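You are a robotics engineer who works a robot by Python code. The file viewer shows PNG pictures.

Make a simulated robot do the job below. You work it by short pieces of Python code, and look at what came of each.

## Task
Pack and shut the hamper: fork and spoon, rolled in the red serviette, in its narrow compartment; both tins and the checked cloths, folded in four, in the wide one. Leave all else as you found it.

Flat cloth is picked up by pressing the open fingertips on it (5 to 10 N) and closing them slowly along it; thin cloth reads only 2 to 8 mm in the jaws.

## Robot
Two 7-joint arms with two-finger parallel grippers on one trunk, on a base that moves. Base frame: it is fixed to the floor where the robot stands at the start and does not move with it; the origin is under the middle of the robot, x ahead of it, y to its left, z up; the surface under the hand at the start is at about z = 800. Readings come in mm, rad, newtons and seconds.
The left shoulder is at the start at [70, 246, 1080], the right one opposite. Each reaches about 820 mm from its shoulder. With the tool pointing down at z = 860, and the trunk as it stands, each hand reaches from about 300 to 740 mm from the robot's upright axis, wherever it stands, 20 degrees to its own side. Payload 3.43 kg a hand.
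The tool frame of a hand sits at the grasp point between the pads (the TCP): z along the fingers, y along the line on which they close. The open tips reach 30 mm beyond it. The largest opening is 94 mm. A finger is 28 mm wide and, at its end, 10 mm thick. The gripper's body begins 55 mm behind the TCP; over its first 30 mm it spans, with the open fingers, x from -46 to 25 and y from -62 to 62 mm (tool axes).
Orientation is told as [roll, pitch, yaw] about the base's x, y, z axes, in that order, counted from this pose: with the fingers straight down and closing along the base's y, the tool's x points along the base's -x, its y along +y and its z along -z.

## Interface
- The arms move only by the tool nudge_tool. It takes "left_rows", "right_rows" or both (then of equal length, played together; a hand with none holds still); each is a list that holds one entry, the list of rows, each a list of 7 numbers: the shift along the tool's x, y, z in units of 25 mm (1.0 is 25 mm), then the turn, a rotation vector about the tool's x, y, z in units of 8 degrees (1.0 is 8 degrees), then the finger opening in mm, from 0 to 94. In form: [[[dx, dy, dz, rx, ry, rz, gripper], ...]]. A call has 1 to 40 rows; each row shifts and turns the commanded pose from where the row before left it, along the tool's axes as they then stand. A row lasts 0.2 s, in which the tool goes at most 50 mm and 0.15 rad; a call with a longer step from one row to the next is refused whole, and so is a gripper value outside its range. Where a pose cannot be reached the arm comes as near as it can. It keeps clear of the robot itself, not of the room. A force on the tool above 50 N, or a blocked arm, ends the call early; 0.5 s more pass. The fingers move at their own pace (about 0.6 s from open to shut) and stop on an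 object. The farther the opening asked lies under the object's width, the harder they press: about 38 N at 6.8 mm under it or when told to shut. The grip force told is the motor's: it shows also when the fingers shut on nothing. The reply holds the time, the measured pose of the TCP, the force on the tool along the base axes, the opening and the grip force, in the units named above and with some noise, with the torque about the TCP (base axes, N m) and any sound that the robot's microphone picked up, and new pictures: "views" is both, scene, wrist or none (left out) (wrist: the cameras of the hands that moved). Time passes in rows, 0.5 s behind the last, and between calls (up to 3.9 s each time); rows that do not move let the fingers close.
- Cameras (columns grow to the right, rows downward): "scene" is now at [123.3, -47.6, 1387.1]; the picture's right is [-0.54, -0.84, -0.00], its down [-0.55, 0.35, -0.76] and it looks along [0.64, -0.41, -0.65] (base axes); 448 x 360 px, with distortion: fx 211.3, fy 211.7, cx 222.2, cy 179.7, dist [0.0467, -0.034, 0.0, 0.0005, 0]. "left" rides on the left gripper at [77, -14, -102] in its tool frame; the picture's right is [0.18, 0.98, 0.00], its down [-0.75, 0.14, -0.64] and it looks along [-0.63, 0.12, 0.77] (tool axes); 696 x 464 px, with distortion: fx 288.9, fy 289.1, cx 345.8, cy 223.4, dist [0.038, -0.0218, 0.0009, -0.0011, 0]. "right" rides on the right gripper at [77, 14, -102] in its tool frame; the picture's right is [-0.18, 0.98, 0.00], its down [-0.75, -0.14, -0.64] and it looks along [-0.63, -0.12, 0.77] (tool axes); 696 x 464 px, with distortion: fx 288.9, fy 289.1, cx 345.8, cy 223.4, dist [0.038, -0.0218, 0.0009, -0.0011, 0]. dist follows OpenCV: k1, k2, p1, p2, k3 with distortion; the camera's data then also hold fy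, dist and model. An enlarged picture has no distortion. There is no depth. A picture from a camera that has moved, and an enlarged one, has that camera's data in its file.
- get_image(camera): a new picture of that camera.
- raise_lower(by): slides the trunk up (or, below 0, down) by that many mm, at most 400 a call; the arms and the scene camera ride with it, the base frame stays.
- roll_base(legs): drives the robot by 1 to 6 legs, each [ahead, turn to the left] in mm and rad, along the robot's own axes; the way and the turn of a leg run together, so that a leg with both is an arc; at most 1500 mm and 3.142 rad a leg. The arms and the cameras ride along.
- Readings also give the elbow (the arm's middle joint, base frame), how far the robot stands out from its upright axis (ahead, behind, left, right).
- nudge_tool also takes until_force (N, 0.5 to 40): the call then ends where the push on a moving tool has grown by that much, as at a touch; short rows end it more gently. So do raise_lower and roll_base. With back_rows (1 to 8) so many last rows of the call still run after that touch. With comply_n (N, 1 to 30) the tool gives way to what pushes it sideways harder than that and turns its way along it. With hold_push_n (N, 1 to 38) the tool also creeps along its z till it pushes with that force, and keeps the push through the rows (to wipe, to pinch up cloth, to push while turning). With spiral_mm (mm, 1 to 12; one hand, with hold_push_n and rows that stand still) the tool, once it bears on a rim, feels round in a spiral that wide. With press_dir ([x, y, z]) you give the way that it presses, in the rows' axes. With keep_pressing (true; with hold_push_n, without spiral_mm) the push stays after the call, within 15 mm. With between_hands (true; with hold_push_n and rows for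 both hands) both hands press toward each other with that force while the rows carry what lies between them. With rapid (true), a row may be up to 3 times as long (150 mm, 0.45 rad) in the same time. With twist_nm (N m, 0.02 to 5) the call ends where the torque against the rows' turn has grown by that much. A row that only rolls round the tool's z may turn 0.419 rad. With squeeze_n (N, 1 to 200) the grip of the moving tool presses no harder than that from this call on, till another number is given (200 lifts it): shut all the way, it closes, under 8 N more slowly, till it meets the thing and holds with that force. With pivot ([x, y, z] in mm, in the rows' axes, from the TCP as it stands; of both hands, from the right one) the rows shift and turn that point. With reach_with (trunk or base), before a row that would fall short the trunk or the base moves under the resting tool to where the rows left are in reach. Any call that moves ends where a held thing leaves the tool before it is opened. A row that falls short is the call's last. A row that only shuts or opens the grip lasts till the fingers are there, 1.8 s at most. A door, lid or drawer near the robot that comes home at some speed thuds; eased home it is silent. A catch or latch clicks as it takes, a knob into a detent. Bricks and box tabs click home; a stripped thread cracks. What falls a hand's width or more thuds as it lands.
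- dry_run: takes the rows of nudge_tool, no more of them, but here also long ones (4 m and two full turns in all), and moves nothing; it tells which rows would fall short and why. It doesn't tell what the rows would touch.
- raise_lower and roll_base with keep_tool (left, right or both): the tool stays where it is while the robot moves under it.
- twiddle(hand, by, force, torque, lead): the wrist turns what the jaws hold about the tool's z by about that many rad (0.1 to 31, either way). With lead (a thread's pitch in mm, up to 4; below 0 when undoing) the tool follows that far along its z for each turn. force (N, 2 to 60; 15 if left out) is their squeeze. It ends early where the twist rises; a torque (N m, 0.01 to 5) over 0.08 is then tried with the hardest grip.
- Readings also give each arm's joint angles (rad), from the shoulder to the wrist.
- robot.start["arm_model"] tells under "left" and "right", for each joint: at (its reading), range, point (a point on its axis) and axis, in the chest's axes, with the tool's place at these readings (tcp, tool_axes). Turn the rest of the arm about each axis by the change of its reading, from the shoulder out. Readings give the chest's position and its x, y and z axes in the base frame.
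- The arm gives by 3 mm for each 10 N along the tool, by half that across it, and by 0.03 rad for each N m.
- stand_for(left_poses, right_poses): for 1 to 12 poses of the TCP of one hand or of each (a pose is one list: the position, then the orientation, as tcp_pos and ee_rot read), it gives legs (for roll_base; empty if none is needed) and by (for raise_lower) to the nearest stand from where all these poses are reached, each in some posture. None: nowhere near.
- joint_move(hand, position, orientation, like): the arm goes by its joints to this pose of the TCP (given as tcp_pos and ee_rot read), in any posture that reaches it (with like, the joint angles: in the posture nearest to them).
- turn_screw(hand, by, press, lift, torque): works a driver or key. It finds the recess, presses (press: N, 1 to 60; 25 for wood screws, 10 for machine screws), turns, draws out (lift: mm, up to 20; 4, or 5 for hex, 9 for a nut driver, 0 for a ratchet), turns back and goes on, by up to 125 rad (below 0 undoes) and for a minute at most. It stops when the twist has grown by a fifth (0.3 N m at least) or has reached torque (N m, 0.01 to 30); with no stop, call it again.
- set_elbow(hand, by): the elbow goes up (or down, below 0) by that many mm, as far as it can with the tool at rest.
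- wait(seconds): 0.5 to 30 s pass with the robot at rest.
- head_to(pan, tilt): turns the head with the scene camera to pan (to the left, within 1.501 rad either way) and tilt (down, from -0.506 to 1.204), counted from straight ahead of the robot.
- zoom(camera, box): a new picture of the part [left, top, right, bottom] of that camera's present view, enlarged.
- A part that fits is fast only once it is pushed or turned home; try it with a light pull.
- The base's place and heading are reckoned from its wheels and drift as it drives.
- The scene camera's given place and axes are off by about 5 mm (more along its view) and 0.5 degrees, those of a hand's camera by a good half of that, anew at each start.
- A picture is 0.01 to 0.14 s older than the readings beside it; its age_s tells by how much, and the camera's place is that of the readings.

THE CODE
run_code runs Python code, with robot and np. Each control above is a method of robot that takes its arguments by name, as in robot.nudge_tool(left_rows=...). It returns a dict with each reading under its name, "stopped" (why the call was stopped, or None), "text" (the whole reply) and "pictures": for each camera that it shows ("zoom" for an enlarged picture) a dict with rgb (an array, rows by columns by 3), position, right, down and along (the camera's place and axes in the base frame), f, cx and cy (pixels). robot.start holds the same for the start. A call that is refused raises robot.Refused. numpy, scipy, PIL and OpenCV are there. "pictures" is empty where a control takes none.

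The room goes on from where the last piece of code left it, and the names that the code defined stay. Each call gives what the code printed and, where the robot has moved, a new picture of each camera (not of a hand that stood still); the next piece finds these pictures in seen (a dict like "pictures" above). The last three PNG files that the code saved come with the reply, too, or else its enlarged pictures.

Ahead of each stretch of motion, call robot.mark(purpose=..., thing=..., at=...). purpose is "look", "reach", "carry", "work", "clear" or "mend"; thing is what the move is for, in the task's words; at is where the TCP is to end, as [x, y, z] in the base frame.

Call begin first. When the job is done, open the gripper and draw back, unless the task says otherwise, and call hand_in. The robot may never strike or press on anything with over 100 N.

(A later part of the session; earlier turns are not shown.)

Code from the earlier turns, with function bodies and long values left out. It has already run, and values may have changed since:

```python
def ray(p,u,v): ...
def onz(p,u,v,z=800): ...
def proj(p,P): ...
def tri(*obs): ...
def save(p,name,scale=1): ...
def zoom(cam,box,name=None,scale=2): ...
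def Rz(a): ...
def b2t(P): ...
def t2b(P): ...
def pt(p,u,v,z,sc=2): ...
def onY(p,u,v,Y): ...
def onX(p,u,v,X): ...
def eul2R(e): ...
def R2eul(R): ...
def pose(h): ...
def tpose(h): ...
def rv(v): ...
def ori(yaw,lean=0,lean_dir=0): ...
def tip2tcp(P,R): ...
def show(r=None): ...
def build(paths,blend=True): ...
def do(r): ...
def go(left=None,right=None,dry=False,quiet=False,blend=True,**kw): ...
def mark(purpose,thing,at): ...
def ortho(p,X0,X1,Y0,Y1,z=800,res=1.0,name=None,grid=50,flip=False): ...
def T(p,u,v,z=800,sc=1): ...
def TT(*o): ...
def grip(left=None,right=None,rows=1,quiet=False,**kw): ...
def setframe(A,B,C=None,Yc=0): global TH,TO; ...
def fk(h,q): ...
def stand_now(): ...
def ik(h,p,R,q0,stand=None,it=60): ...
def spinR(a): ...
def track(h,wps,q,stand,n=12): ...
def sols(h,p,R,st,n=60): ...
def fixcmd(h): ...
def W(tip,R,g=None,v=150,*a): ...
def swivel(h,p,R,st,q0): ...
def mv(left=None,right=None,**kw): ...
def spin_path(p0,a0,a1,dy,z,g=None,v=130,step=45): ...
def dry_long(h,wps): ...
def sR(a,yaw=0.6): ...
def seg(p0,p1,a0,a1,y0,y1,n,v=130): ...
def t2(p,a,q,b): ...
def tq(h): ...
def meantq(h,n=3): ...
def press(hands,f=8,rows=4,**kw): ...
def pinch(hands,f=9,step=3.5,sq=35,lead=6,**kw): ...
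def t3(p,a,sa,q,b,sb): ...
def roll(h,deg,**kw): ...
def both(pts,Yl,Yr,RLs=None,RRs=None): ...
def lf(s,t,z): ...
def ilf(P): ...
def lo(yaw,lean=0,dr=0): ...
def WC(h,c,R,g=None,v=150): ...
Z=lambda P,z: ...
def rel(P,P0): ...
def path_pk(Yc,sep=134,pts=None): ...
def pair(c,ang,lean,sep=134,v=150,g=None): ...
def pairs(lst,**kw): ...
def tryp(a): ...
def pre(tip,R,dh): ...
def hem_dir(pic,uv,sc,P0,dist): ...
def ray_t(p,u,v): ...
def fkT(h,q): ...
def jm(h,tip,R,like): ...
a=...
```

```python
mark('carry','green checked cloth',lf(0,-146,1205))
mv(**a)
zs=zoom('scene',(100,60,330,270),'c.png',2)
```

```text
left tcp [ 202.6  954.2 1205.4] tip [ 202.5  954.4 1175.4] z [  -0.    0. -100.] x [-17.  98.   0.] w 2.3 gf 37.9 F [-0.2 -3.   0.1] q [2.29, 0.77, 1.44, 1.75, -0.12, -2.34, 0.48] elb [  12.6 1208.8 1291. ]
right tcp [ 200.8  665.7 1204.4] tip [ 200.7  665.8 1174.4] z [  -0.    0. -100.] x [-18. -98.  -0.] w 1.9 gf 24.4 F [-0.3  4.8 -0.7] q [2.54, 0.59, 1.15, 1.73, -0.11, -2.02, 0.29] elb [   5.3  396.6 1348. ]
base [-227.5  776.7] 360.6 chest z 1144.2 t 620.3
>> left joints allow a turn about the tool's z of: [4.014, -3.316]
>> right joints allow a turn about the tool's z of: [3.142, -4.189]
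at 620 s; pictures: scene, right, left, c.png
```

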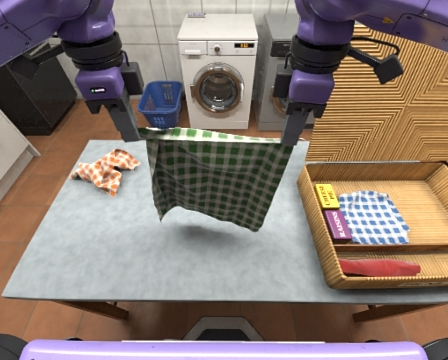

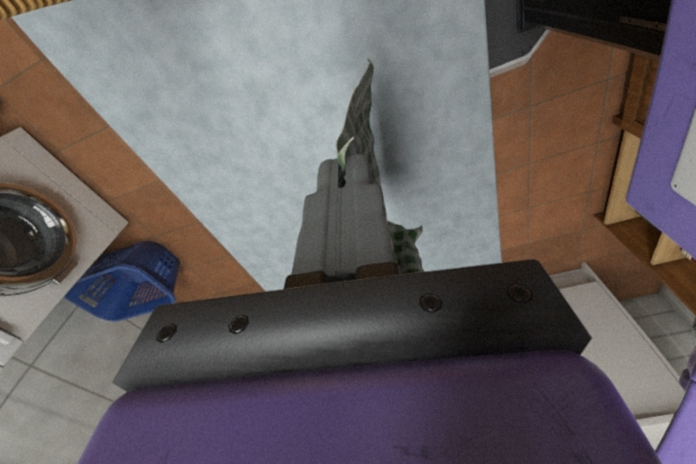

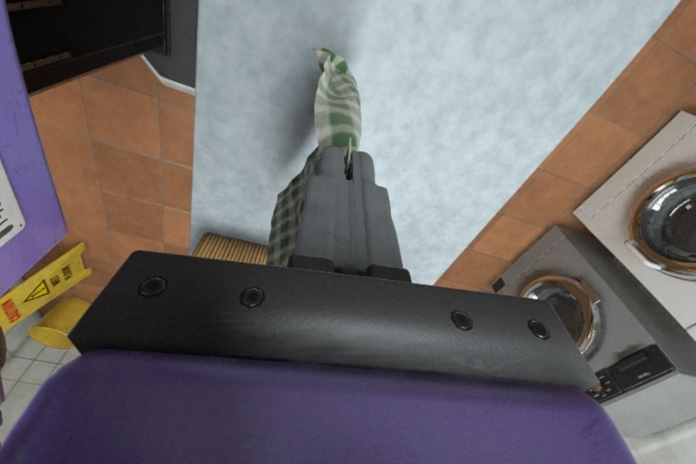

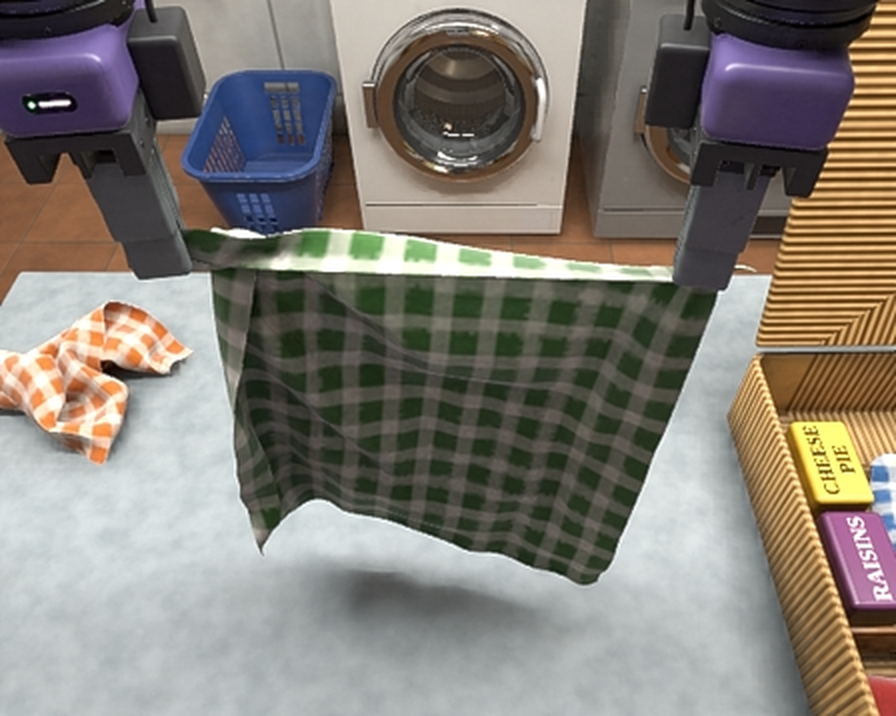

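```python
z1=zoom('scene',(125,110,215,190),'a.png',2)
z2=zoom('scene',(135,160,235,240),'b.png',2)
z3=zoom('left',(230,20,450,280),'c.png',2)
for uv in [(262,553),(320,500),(595,583),(215,268),(715,293)]:
    print(uv,onX(zs,uv[0]/2,uv[1]/2,205))
```

```text
(262, 553) [205.  975.2 837.8]
(320, 500) [205.  907.4 931.4]
(595, 583) [205.  668.1 785.3]
(215, 268) [ 205.   924.9 1172.5]
(715, 293) [ 205.   650.8 1158.1]
at 623 s; pictures: a.png, b.png, c.png
```

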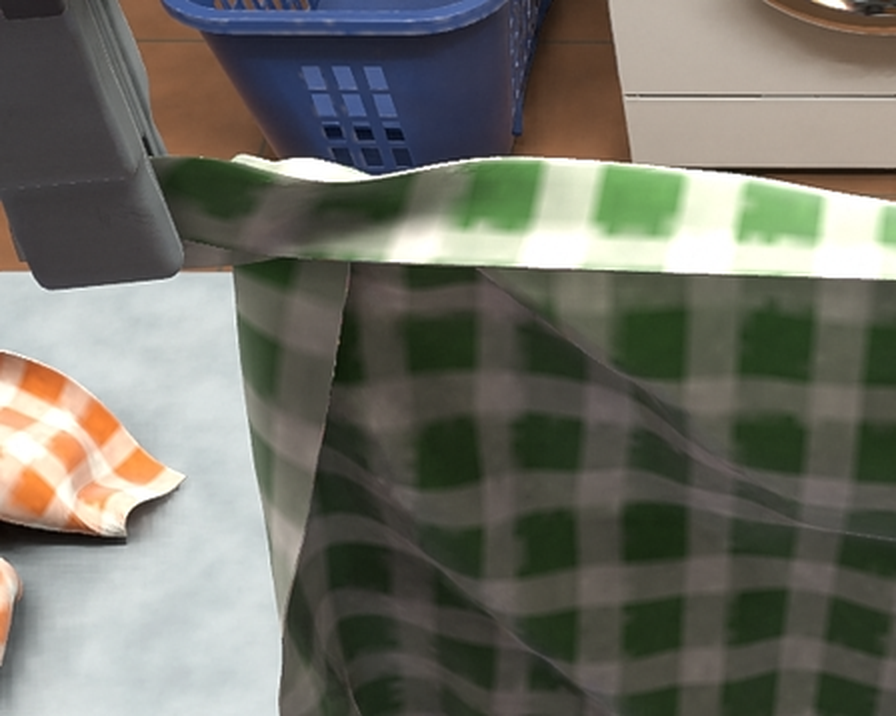

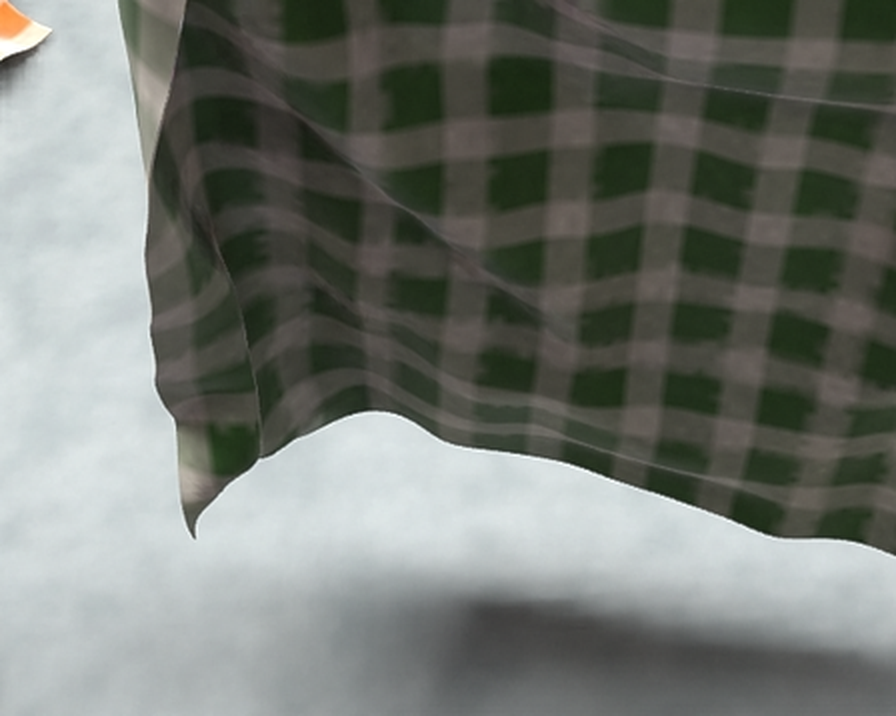

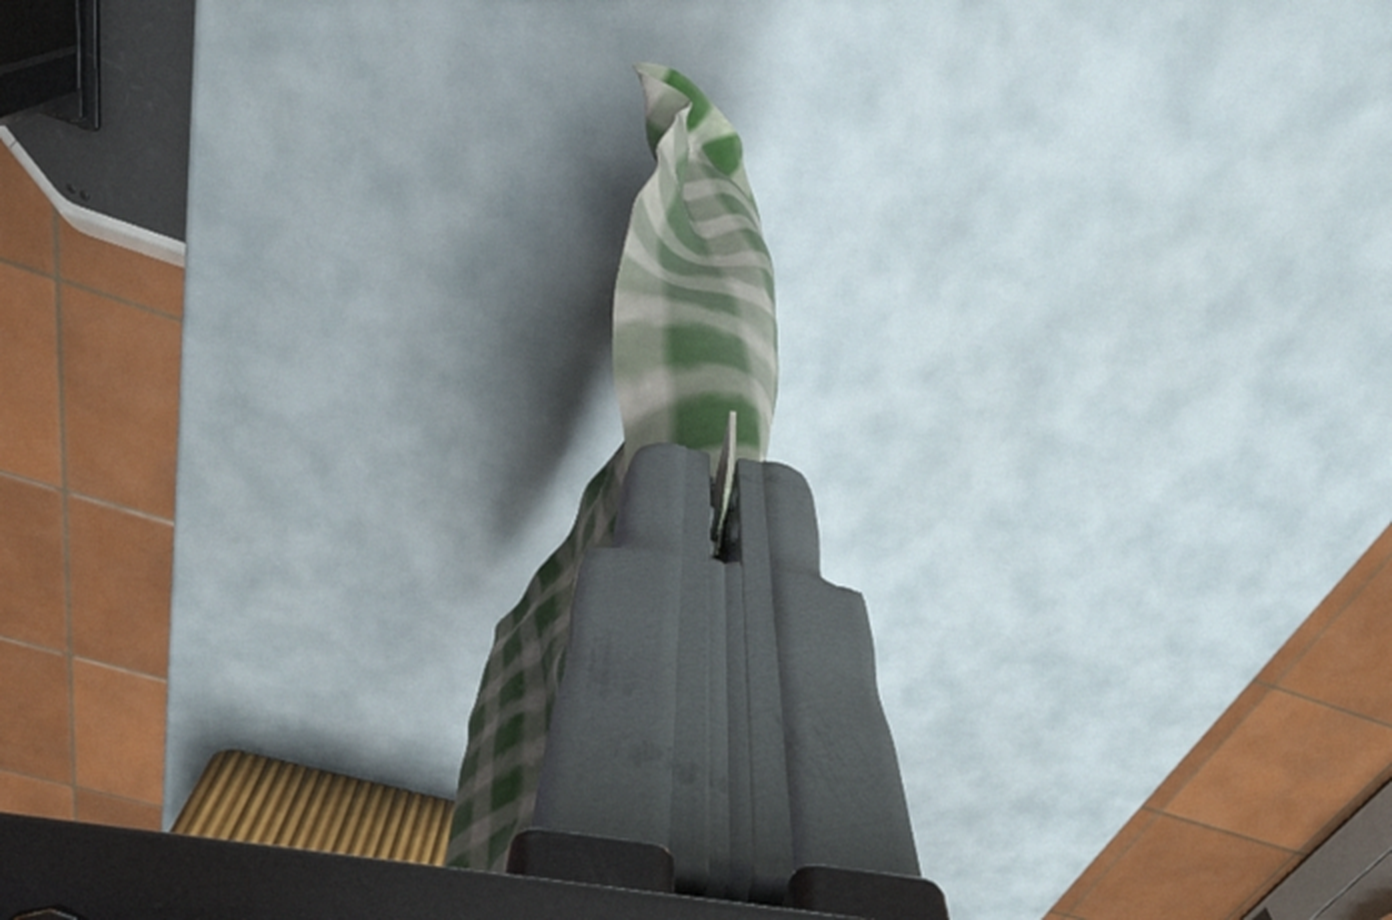

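```python
for ln in (30,20,10,0):
    a=dict(left=[W(lf(0,139,1165),ori(-40,ln,180),0,120)],right=[W(lf(0,-139,1165),ori(45,ln,180),0,120)])
    print(ln,tryp(a))
print([ (j['range']) for j in robot.start['arm_model']['left']['joints']] if 'joints' in robot.start['arm_model']['left'] else robot.start['arm_model']['left'])
```

```text
30 dry 9 rows: ['every row is in reach']

20 dry 8 rows: ['every row is in reach']

10 dry 7 rows: ['every row is in reach']

0 dry 7 rows: ['every row is in reach']

{'at': [2.19144, -0.16301, 0.79552, 1.09205, -0.13282, -1.50116, 1.26083], 'range': [[-1.15192, 2.96706], [-0.40143, 2.56563], [-2.56563, 2.56563], [0.03491, 2.51327], [-2.86234, 2.86234], [-2.86234, 2.86234], [-3.00197, 3.00197]], 'point': [[69.9, 177.3, 0.0], [69.9, 246.5, 0.0], [139.6, 232.4, 49.9], [311.5, 178.7, 147.3], [397.7, 109.1, 139.0], [545.0, -50.2, 70.7], [545.0, -50.3, 15.7]], 'axis': [[0.0, -1.0, 0.0002], [-0.5817, 0.0002, 0.8134], [-0.8026, 0.1621, -0.574], [0.5078, 0.6905, -0.5151], [-0.6475, 0.7003, 0.3005], [-0.8249, -0.2631, 0.5004], [-0.0005, 0.0023, 1.0]], 'slides': [False, False, False, False, False, False, False], 'tcp': [545.1, -50.6, -119.3], 'tool_axes': [[-1.0, -0.0002, -0.0005], [-0.0002, 1.0, -0.0023], [0.0005, -0.0023, -1.0]]}
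at 623 s; pictures: scene
```

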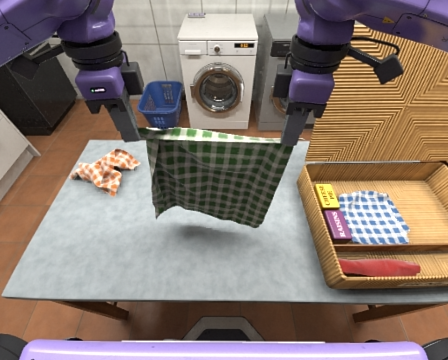

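```python
mark('work','green checked cloth',lf(12,-139,1192))
mv(left=[W(lf(0,139,1165),ori(-40,25,180),0,120)],right=[W(lf(0,-139,1165),ori(45,25,180),0,120)])
zs=zoom('scene',(100,60,330,270),'c.png',2)
```

```text
left tcp [ 215.6  948.9 1192.2] tip [ 202.7  949.1 1165.1] z [-43.   1. -90.] x [-69.  64.  33.] w 2.3 gf 37.5 F [-0.1 -0.7 -1.1] q [2.45, 0.48, 0.94, 1.42, 0.46, -2.49, 1.01] elb [  23.9 1141.  1340. ]
right tcp [ 213.4  672.5 1190.6] tip [ 200.7  672.4 1163.4] z [-42.  -0. -91.] x [-64. -71.  30.] w 1.9 gf 25.1 F [ 0.4  1.5 -0.9] q [2.53, 0.31, 0.82, 1.41, 0.49, -2.31, 0.8] elb [  28.   467.3 1364. ]
base [-227.5  776.7] 360.6 chest z 1144.9 t 625.2
>> left joints allow a turn about the tool's z of: [4.538, -2.793]
>> right joints allow a turn about the tool's z of: [2.793, -4.538]
at 625 s; pictures: scene, right, left, c.png
```

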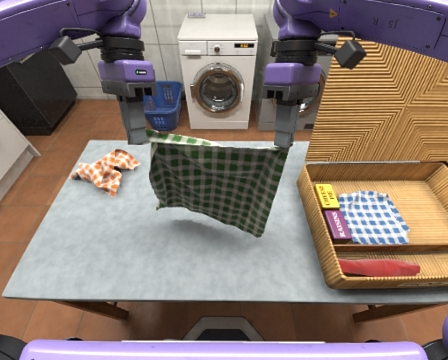

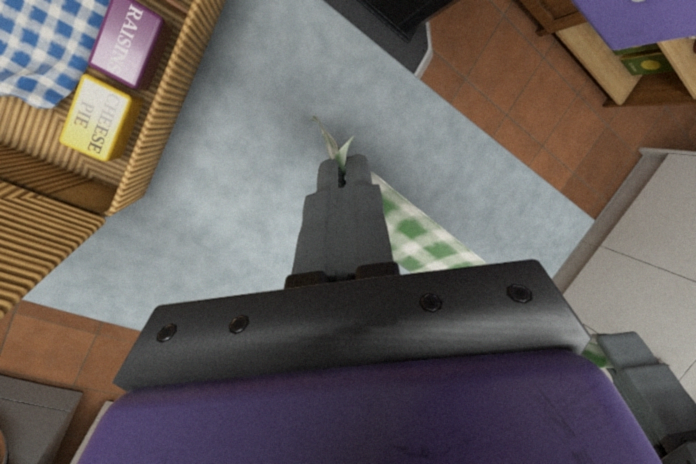

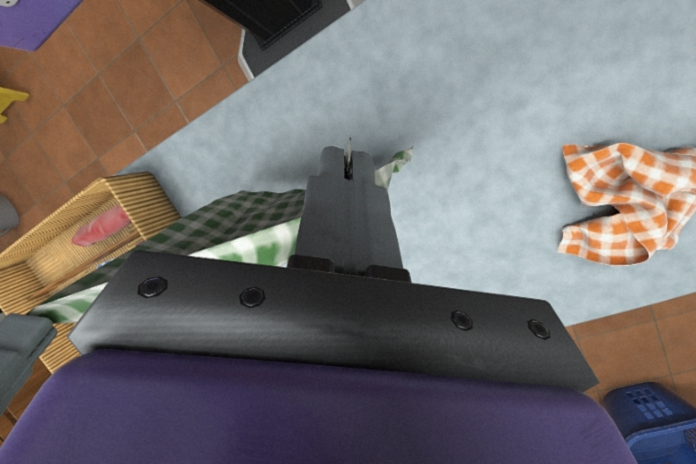

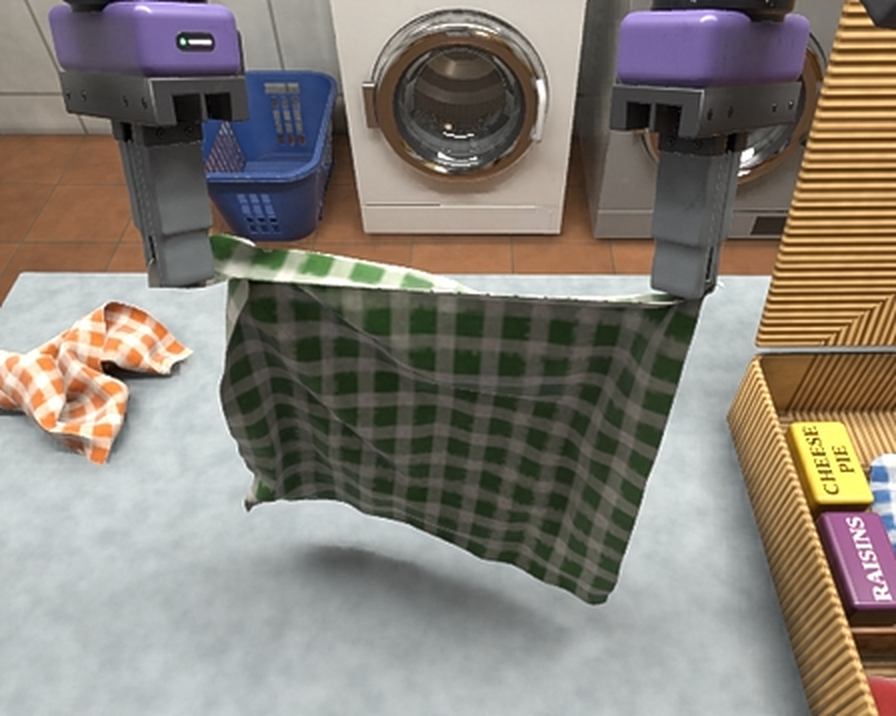

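```python
print(t3(zs,(247,510),2,seen['left'],(412,148),1))
print(t3(zs,(606,601),2,seen['right'],(312,117),1))
z1=zoom('scene',(125,110,215,190),'a.png',2)
z2=zoom('scene',(135,160,235,240),'b.png',2)
z3=zoom('left',(340,110,460,210),'c.png',1.5)
```

```text
(array([217.4, 980.7, 890.9]), [2.3, 2.3])
(array([157. , 672.5, 854.9]), [0.4, 0.4])
at 626 s; pictures: a.png, b.png, c.png
```

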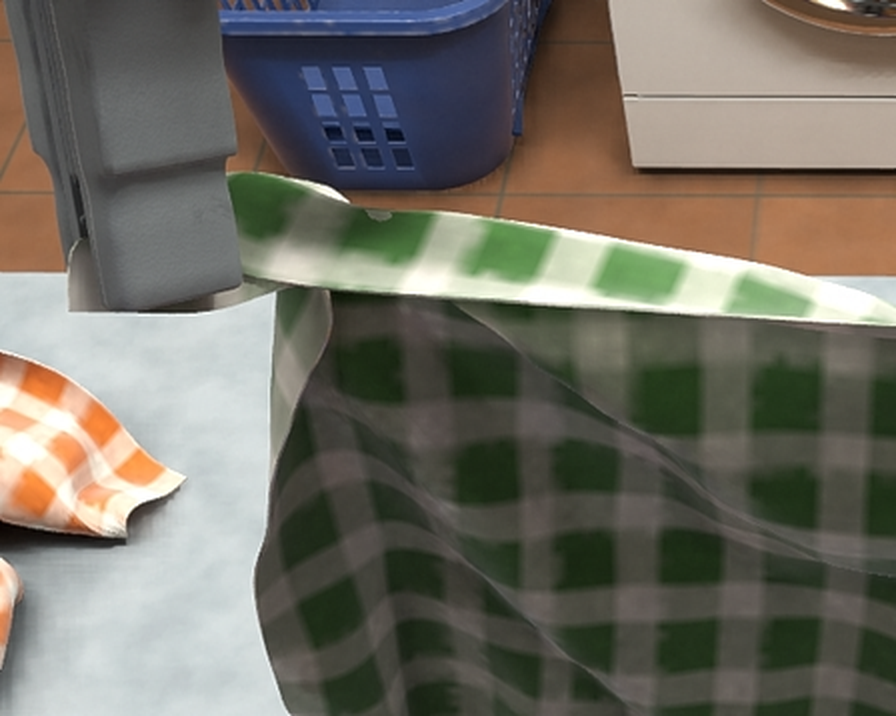

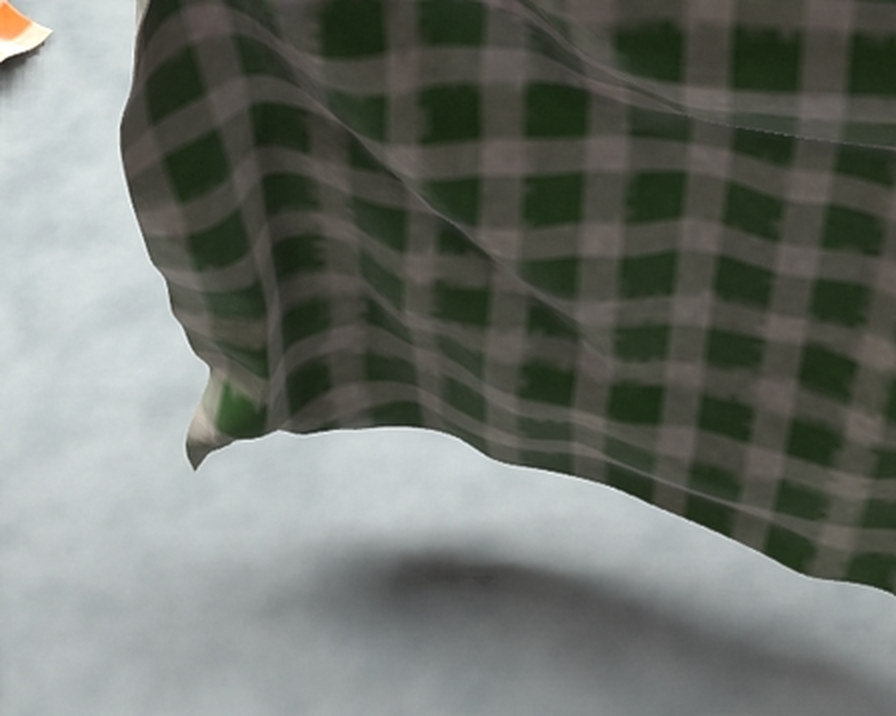

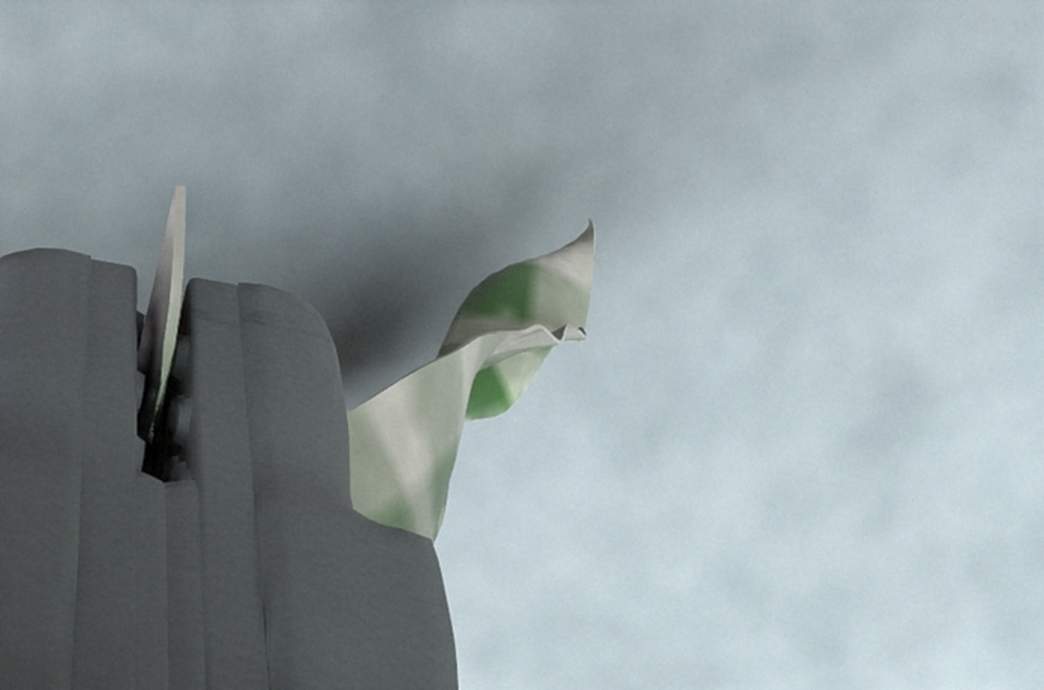

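```python
z1=zoom('right',(540,290,696,400),'a.png',1.5)
z2=zoom('scene',(128,118,188,166),'b.png',2.5)
z3=zoom('left',(180,170,330,280),'c.png',1.5)
```

```text
at 626 s; pictures: a.png, b.png, c.png
```

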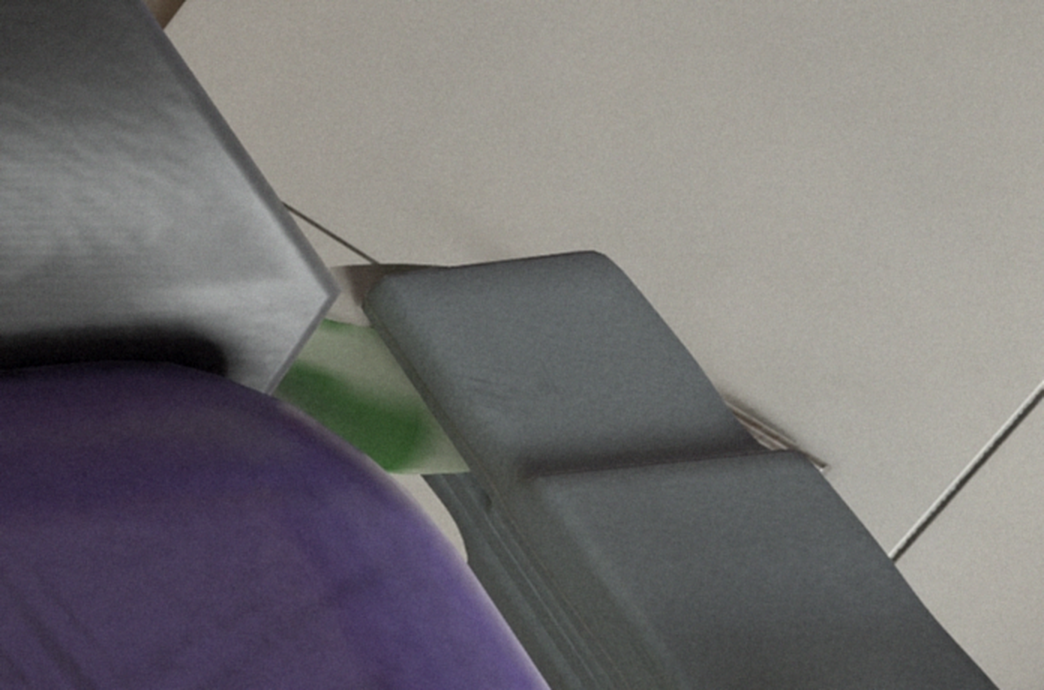

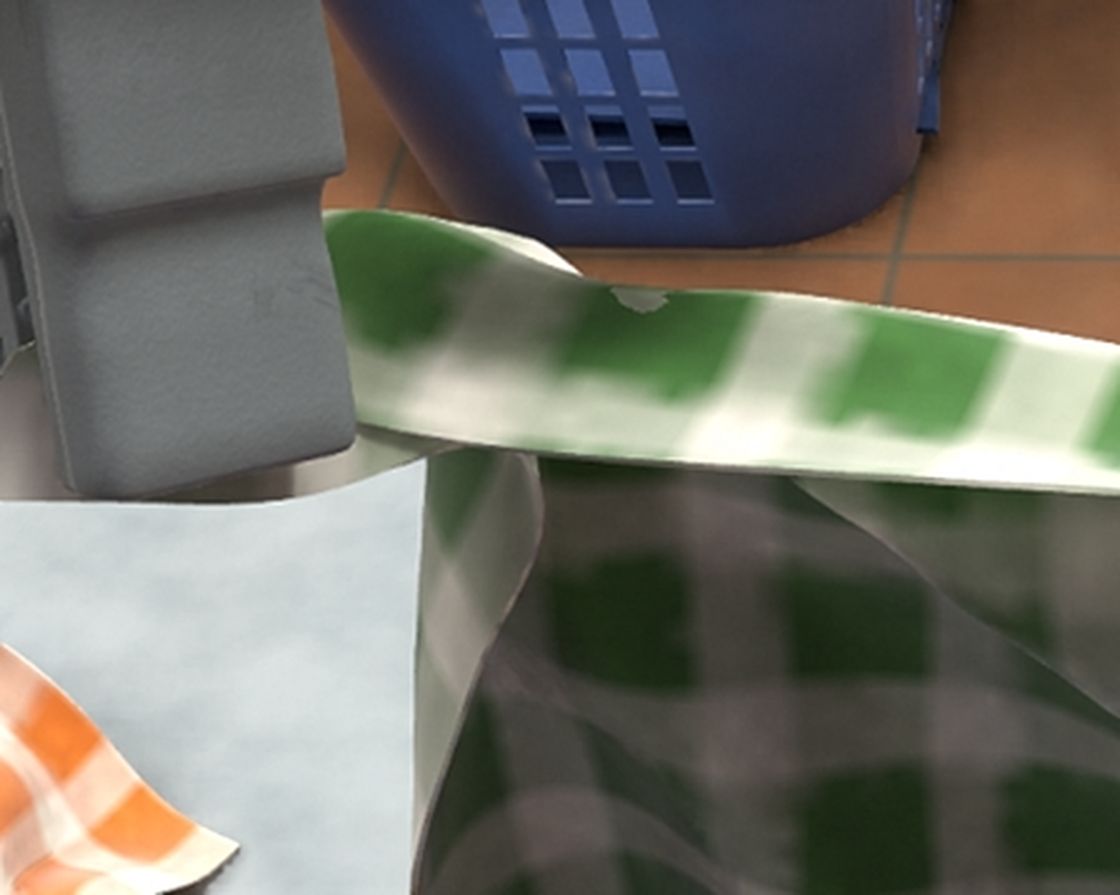

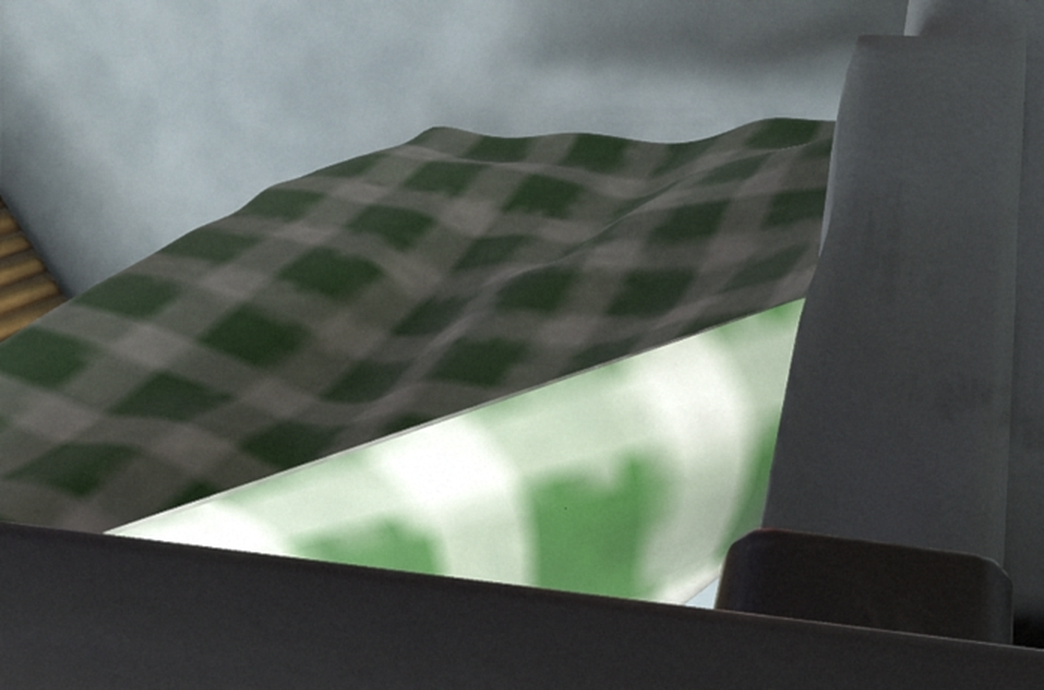

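```python
RL=ori(-42,22,180); RR=ori(45,22,180)
a=dict(left=[W(lf(0,138,1080),RL,0,120),W(lf(22,138,1053),RL,0,100),W(lf(65,138,1010),RL,0,120),W(lf(195,138,922),RL,0,120)],
       right=[W(lf(0,-138,1115),RR,0,120),W(lf(24,-138,1088),RR,0,100),W(lf(70,-138,1045),RR,0,120),W(lf(225,-138,928),RR,0,120)])
mark('work','green checked cloth',lf(236,-138,956))
mv(**a)
zs=zoom('scene',(130,130,300,265),'c.png',2)
ortho(zs,120,480,600,1040,802,0.5,'b.png',grid=50)
```

```text
dry 18 rows: ['left hand would fall short: row 17, 18 (row 17: the arm is stretched; short by 12.0 mm and 0.0 rad; no clear posture reaches the last pose from here; it does with the base 100.0 mm ahead and 0.0 to the left; it does with the tool turned by [0.209, 0.489, -0.017] rad about the base axes; with reach_with the robot looks for a place from which the rows are in reach)', 'right hand would fall short: row 15, 16, 17, 18 (row 15: the arm is stretched; short by 5.0 mm and 0.0 rad; no clear posture reaches the last pose from here; it does with the base 100.0 mm ahead and 0.0 to the left; it does with the tool turned by [0.227, 0.471, 0.0] rad about the base axes; with reach_with the robot looks for a place from which the rows are in reach)']

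Traceback (most recent call last):
  File "code227", line 5, in <module>
    mv(**a)
    ~~^^^^^
  File "code39", line 7, in mv
    print(b.getvalue()); raise RuntimeError('not in reach')
                         ^^^^^^^^^^^^^^^^^^^^^^^^^^^^^^^^^^
RuntimeError: not in reach
at 626 s; pictures: scene
```

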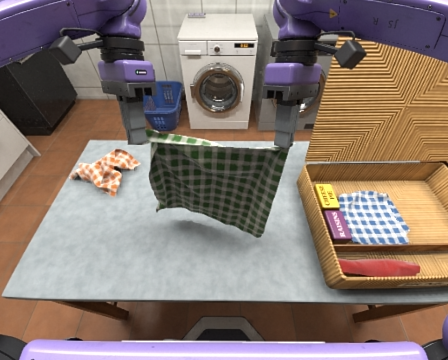

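```python
LF={'O':[150,812],'a':0}
RL=lambda l: ori(-42,l,180); RR=lambda l: ori(45,l,180)
a=dict(left=[W(lf(5,138,1105),RL(22),0,100),W(lf(0,138,1078),RL(22),0,80),W(lf(22,138,1053),RL(20),0,100),W(lf(65,138,1010),RL(16),0,120),W(lf(195,138,922),RL(6),0,120)],
       right=[W(lf(5,-138,1138),RR(22),0,100),W(lf(0,-138,1113),RR(22),0,80),W(lf(24,-138,1088),RR(20),0,100),W(lf(70,-138,1045),RR(16),0,120),W(lf(225,-138,928),RR(6),0,120)])
mark('work','green checked cloth',lf(228,-138,958))
mv(**a)
zs=zoom('scene',(130,140,300,275),'c.png',2)
ortho(zs,80,440,600,1040,802,0.5,'b.png',grid=50)
```

```text
left tcp [349.4 949.3 950.4] tip [346.1 949.5 920.6] z [-11.   1. -99.] x [-74.  67.   8.] w 2.3 gf 38.1 F [-0.9  0.2  0.5] q [1.84, 0.47, 1.13, 1.29, -0.65, -1.72, 0.48] elb [ 101.2 1139.1 1205. ]
right tcp [378.4 672.6 956.3] tip [375.2 672.6 926.5] z [-11.   0. -99.] x [-71. -71.   7.] w 1.9 gf 24.1 F [ 0.   1.8 -0.4] q [1.96, 0.19, 0.82, 1.07, -0.34, -1.58, 0.29] elb [ 122.7  503.5 1236. ]
base [-227.5  776.7] 360.6 chest z 1144.6 t 630.0
>> left joints allow a turn about the tool's z of: [4.189, -3.316]
>> right joints allow a turn about the tool's z of: [3.142, -3.665]
at 630 s; pictures: scene, right, left, c.png, b.png
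```

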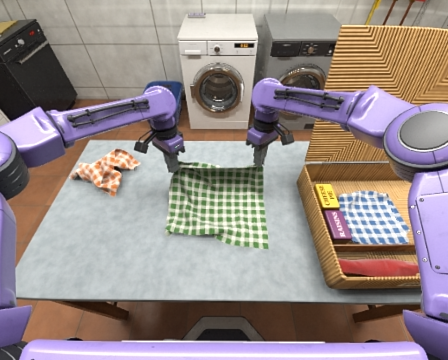

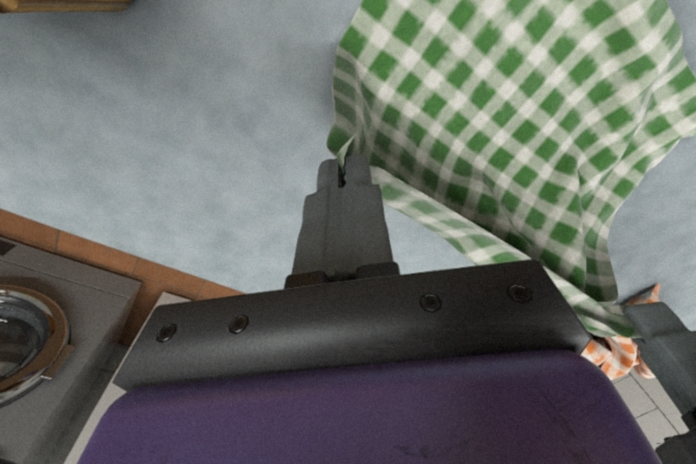

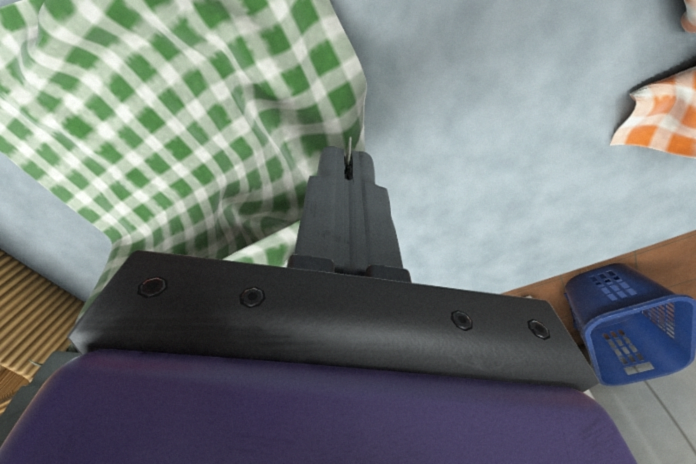

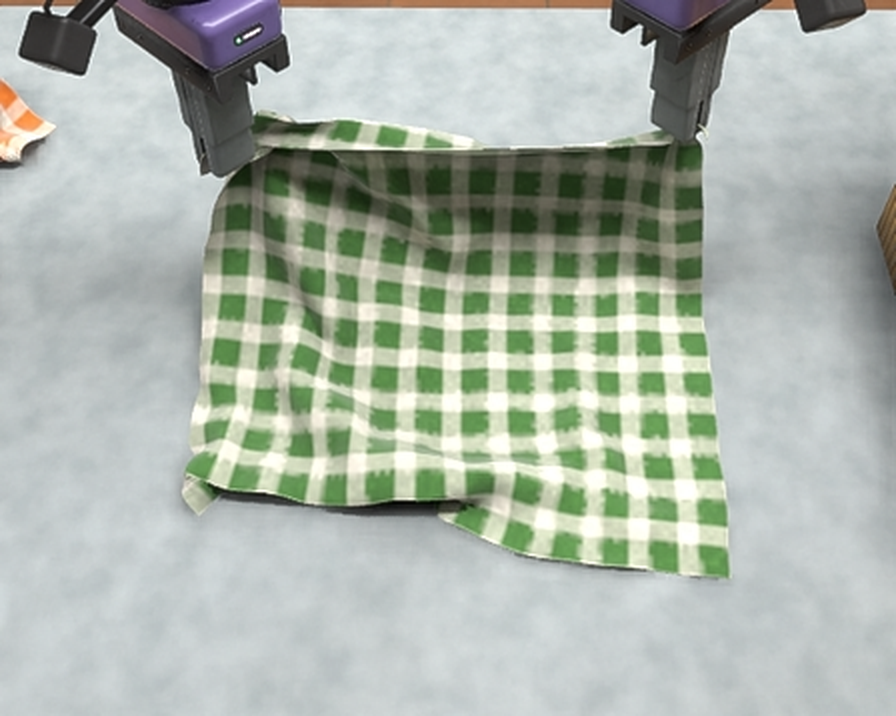

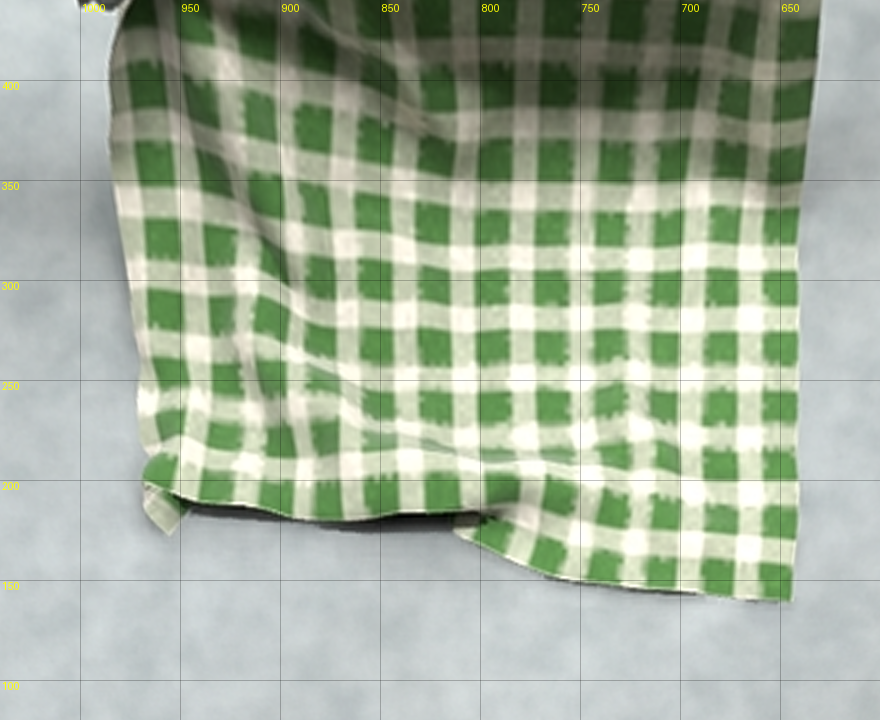

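```python
a=dict(left=[W(lf(290,138,912),RL(-6),0,70)],right=[W(lf(308,-138,918),RR(-6),0,70)])
mark('work','green checked cloth',lf(305,-138,948))
mv(**a)
zs=zoom('scene',(130,120,300,255),'c.png',2)
ortho(zs,150,510,600,1040,802,0.5,'b.png',grid=50)
```

```text
left tcp [438.3 948.8 939.9] tip [441.1 948.9 910. ] z [   9.    0. -100.] x [-74.  67.  -7.] w 2.3 gf 38.6 F [-1.2 -0.1  1. ] q [1.74, 0.31, 1.16, 0.93, -0.81, -1.56, 0.27] elb [ 121.4 1092.2 1180. ]
right tcp [455.1 672.1 946.3] tip [458.1 672.2 916.4] z [  10.    0. -100.] x [-70. -71.  -7.] w 1.9 gf 24.7 F [-0.6  1.5 -1.2] q [1.83, 0.07, 0.8, 0.73, -0.45, -1.46, 0.13] elb [ 134.2  540.  1200. ]
base [-227.5  776.7] 360.6 chest z 1144.4 t 632.4
>> left joints allow a turn about the tool's z of: [3.316, -3.316]
>> right joints allow a turn about the tool's z of: [3.142, -3.316]
at 633 s; pictures: scene, right, left, c.png, b.png
```

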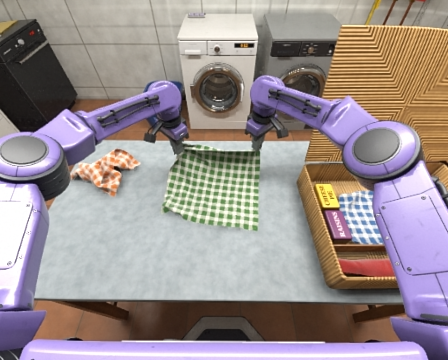

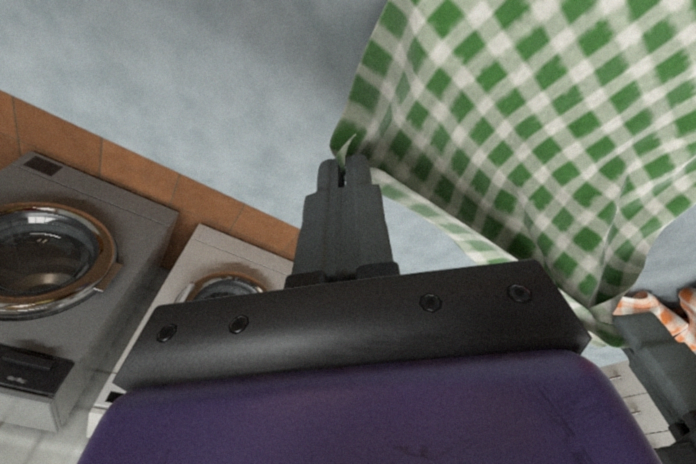

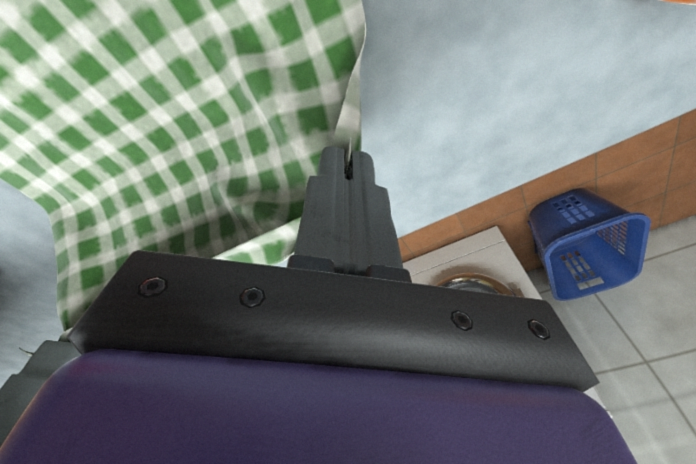

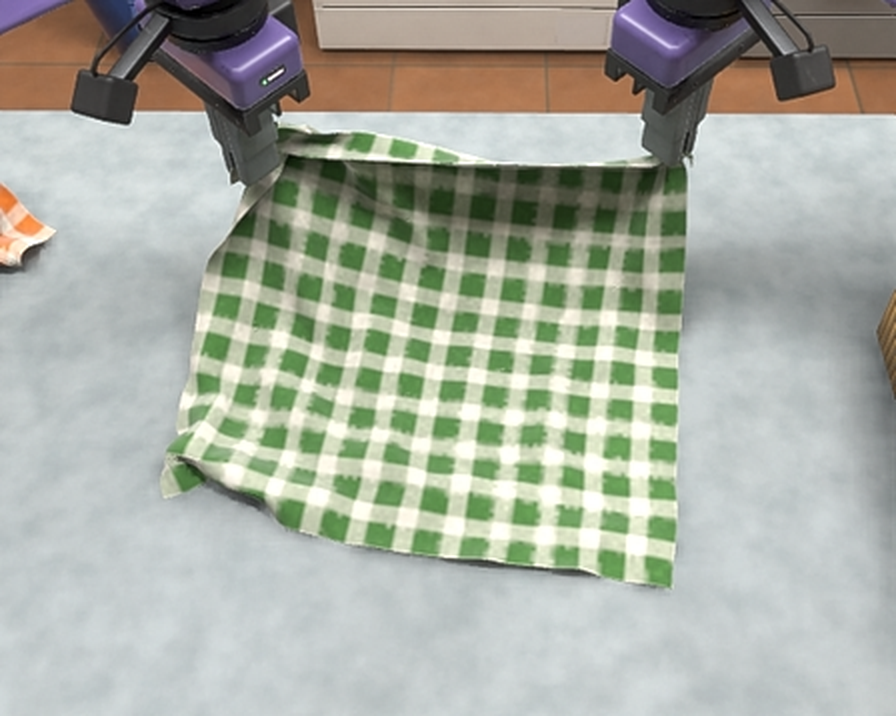

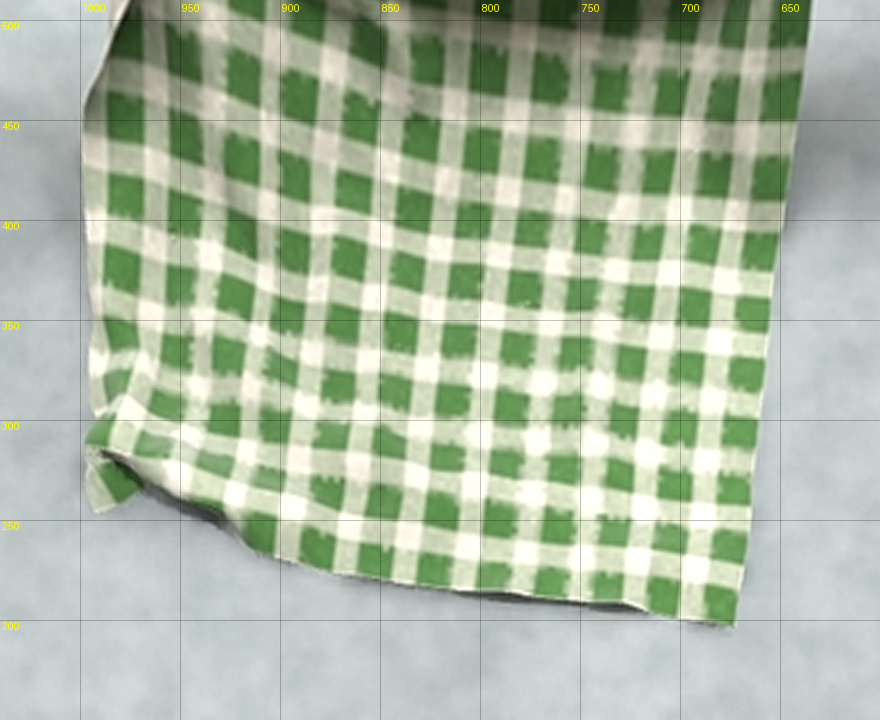

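```python
LF={'O':[197,673],'a':-7}
print(ilf(tpose('left')[0]),ilf(tpose('right')[0]))
RLf=ori(-50); RRf=ori(39)
tl,tr=302,26
a=dict(left=[W(lf(195,tl,915),ori(-45,-3,180),0,100),W(lf(160,tl,915),RLf,0,100),W(lf(118,tl,898),RLf,0,100),W(lf(86,tl,866),RLf,0,80),W(lf(70,tl,830),RLf,0,60)],
       right=[W(lf(215,tr,936),ori(43,-3,180),0,100),W(lf(158,tr,942),RRf,0,100),W(lf(98,tr,920),RRf,0,100),W(lf(54,tr,876),RRf,0,80),W(lf(35,tr,826),RRf,0,60)])
mark('work','green checked cloth',lf(35,tr,856))
mv(**a)
zs=zoom('scene',(130,130,300,265),'c.png',2)
ortho(zs,150,510,600,1040,804,0.5,'b.png',grid=50)
```

```text
[205.9 303.1 939.9] [256.3  30.6 946.3]
left tcp [304.6 963.7 859. ] tip [304.3 963.8 829. ] z [  -1.    0. -100.] x [-64.  76.   1.] w 2.3 gf 38.0 F [-0.2 -1.2  0.8] q [1.73, 0.65, 1.1, 1.59, -1.03, -1.42, 0.41] elb [  83.3 1183.7 1169. ]
right tcp [235.6 694.2 854.8] tip [235.5 694.2 824.8] z [  -0.    0. -100.] x [-78. -63.   0.] w 1.9 gf 24.0 F [ 0.4  2.9 -0.4] q [2.12, 0.24, 0.65, 1.82, -0.82, -0.91, 0.68] elb [ 104.9  485.1 1273. ]
base [-227.5  776.7] 360.6 chest z 1143.8 t 636.7
>> left joints allow a turn about the tool's z of: [3.491, -3.84]
>> right joints allow a turn about the tool's z of: [2.967, -4.014]
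at 637 s; pictures: scene, right, left, c.png, b.png
```

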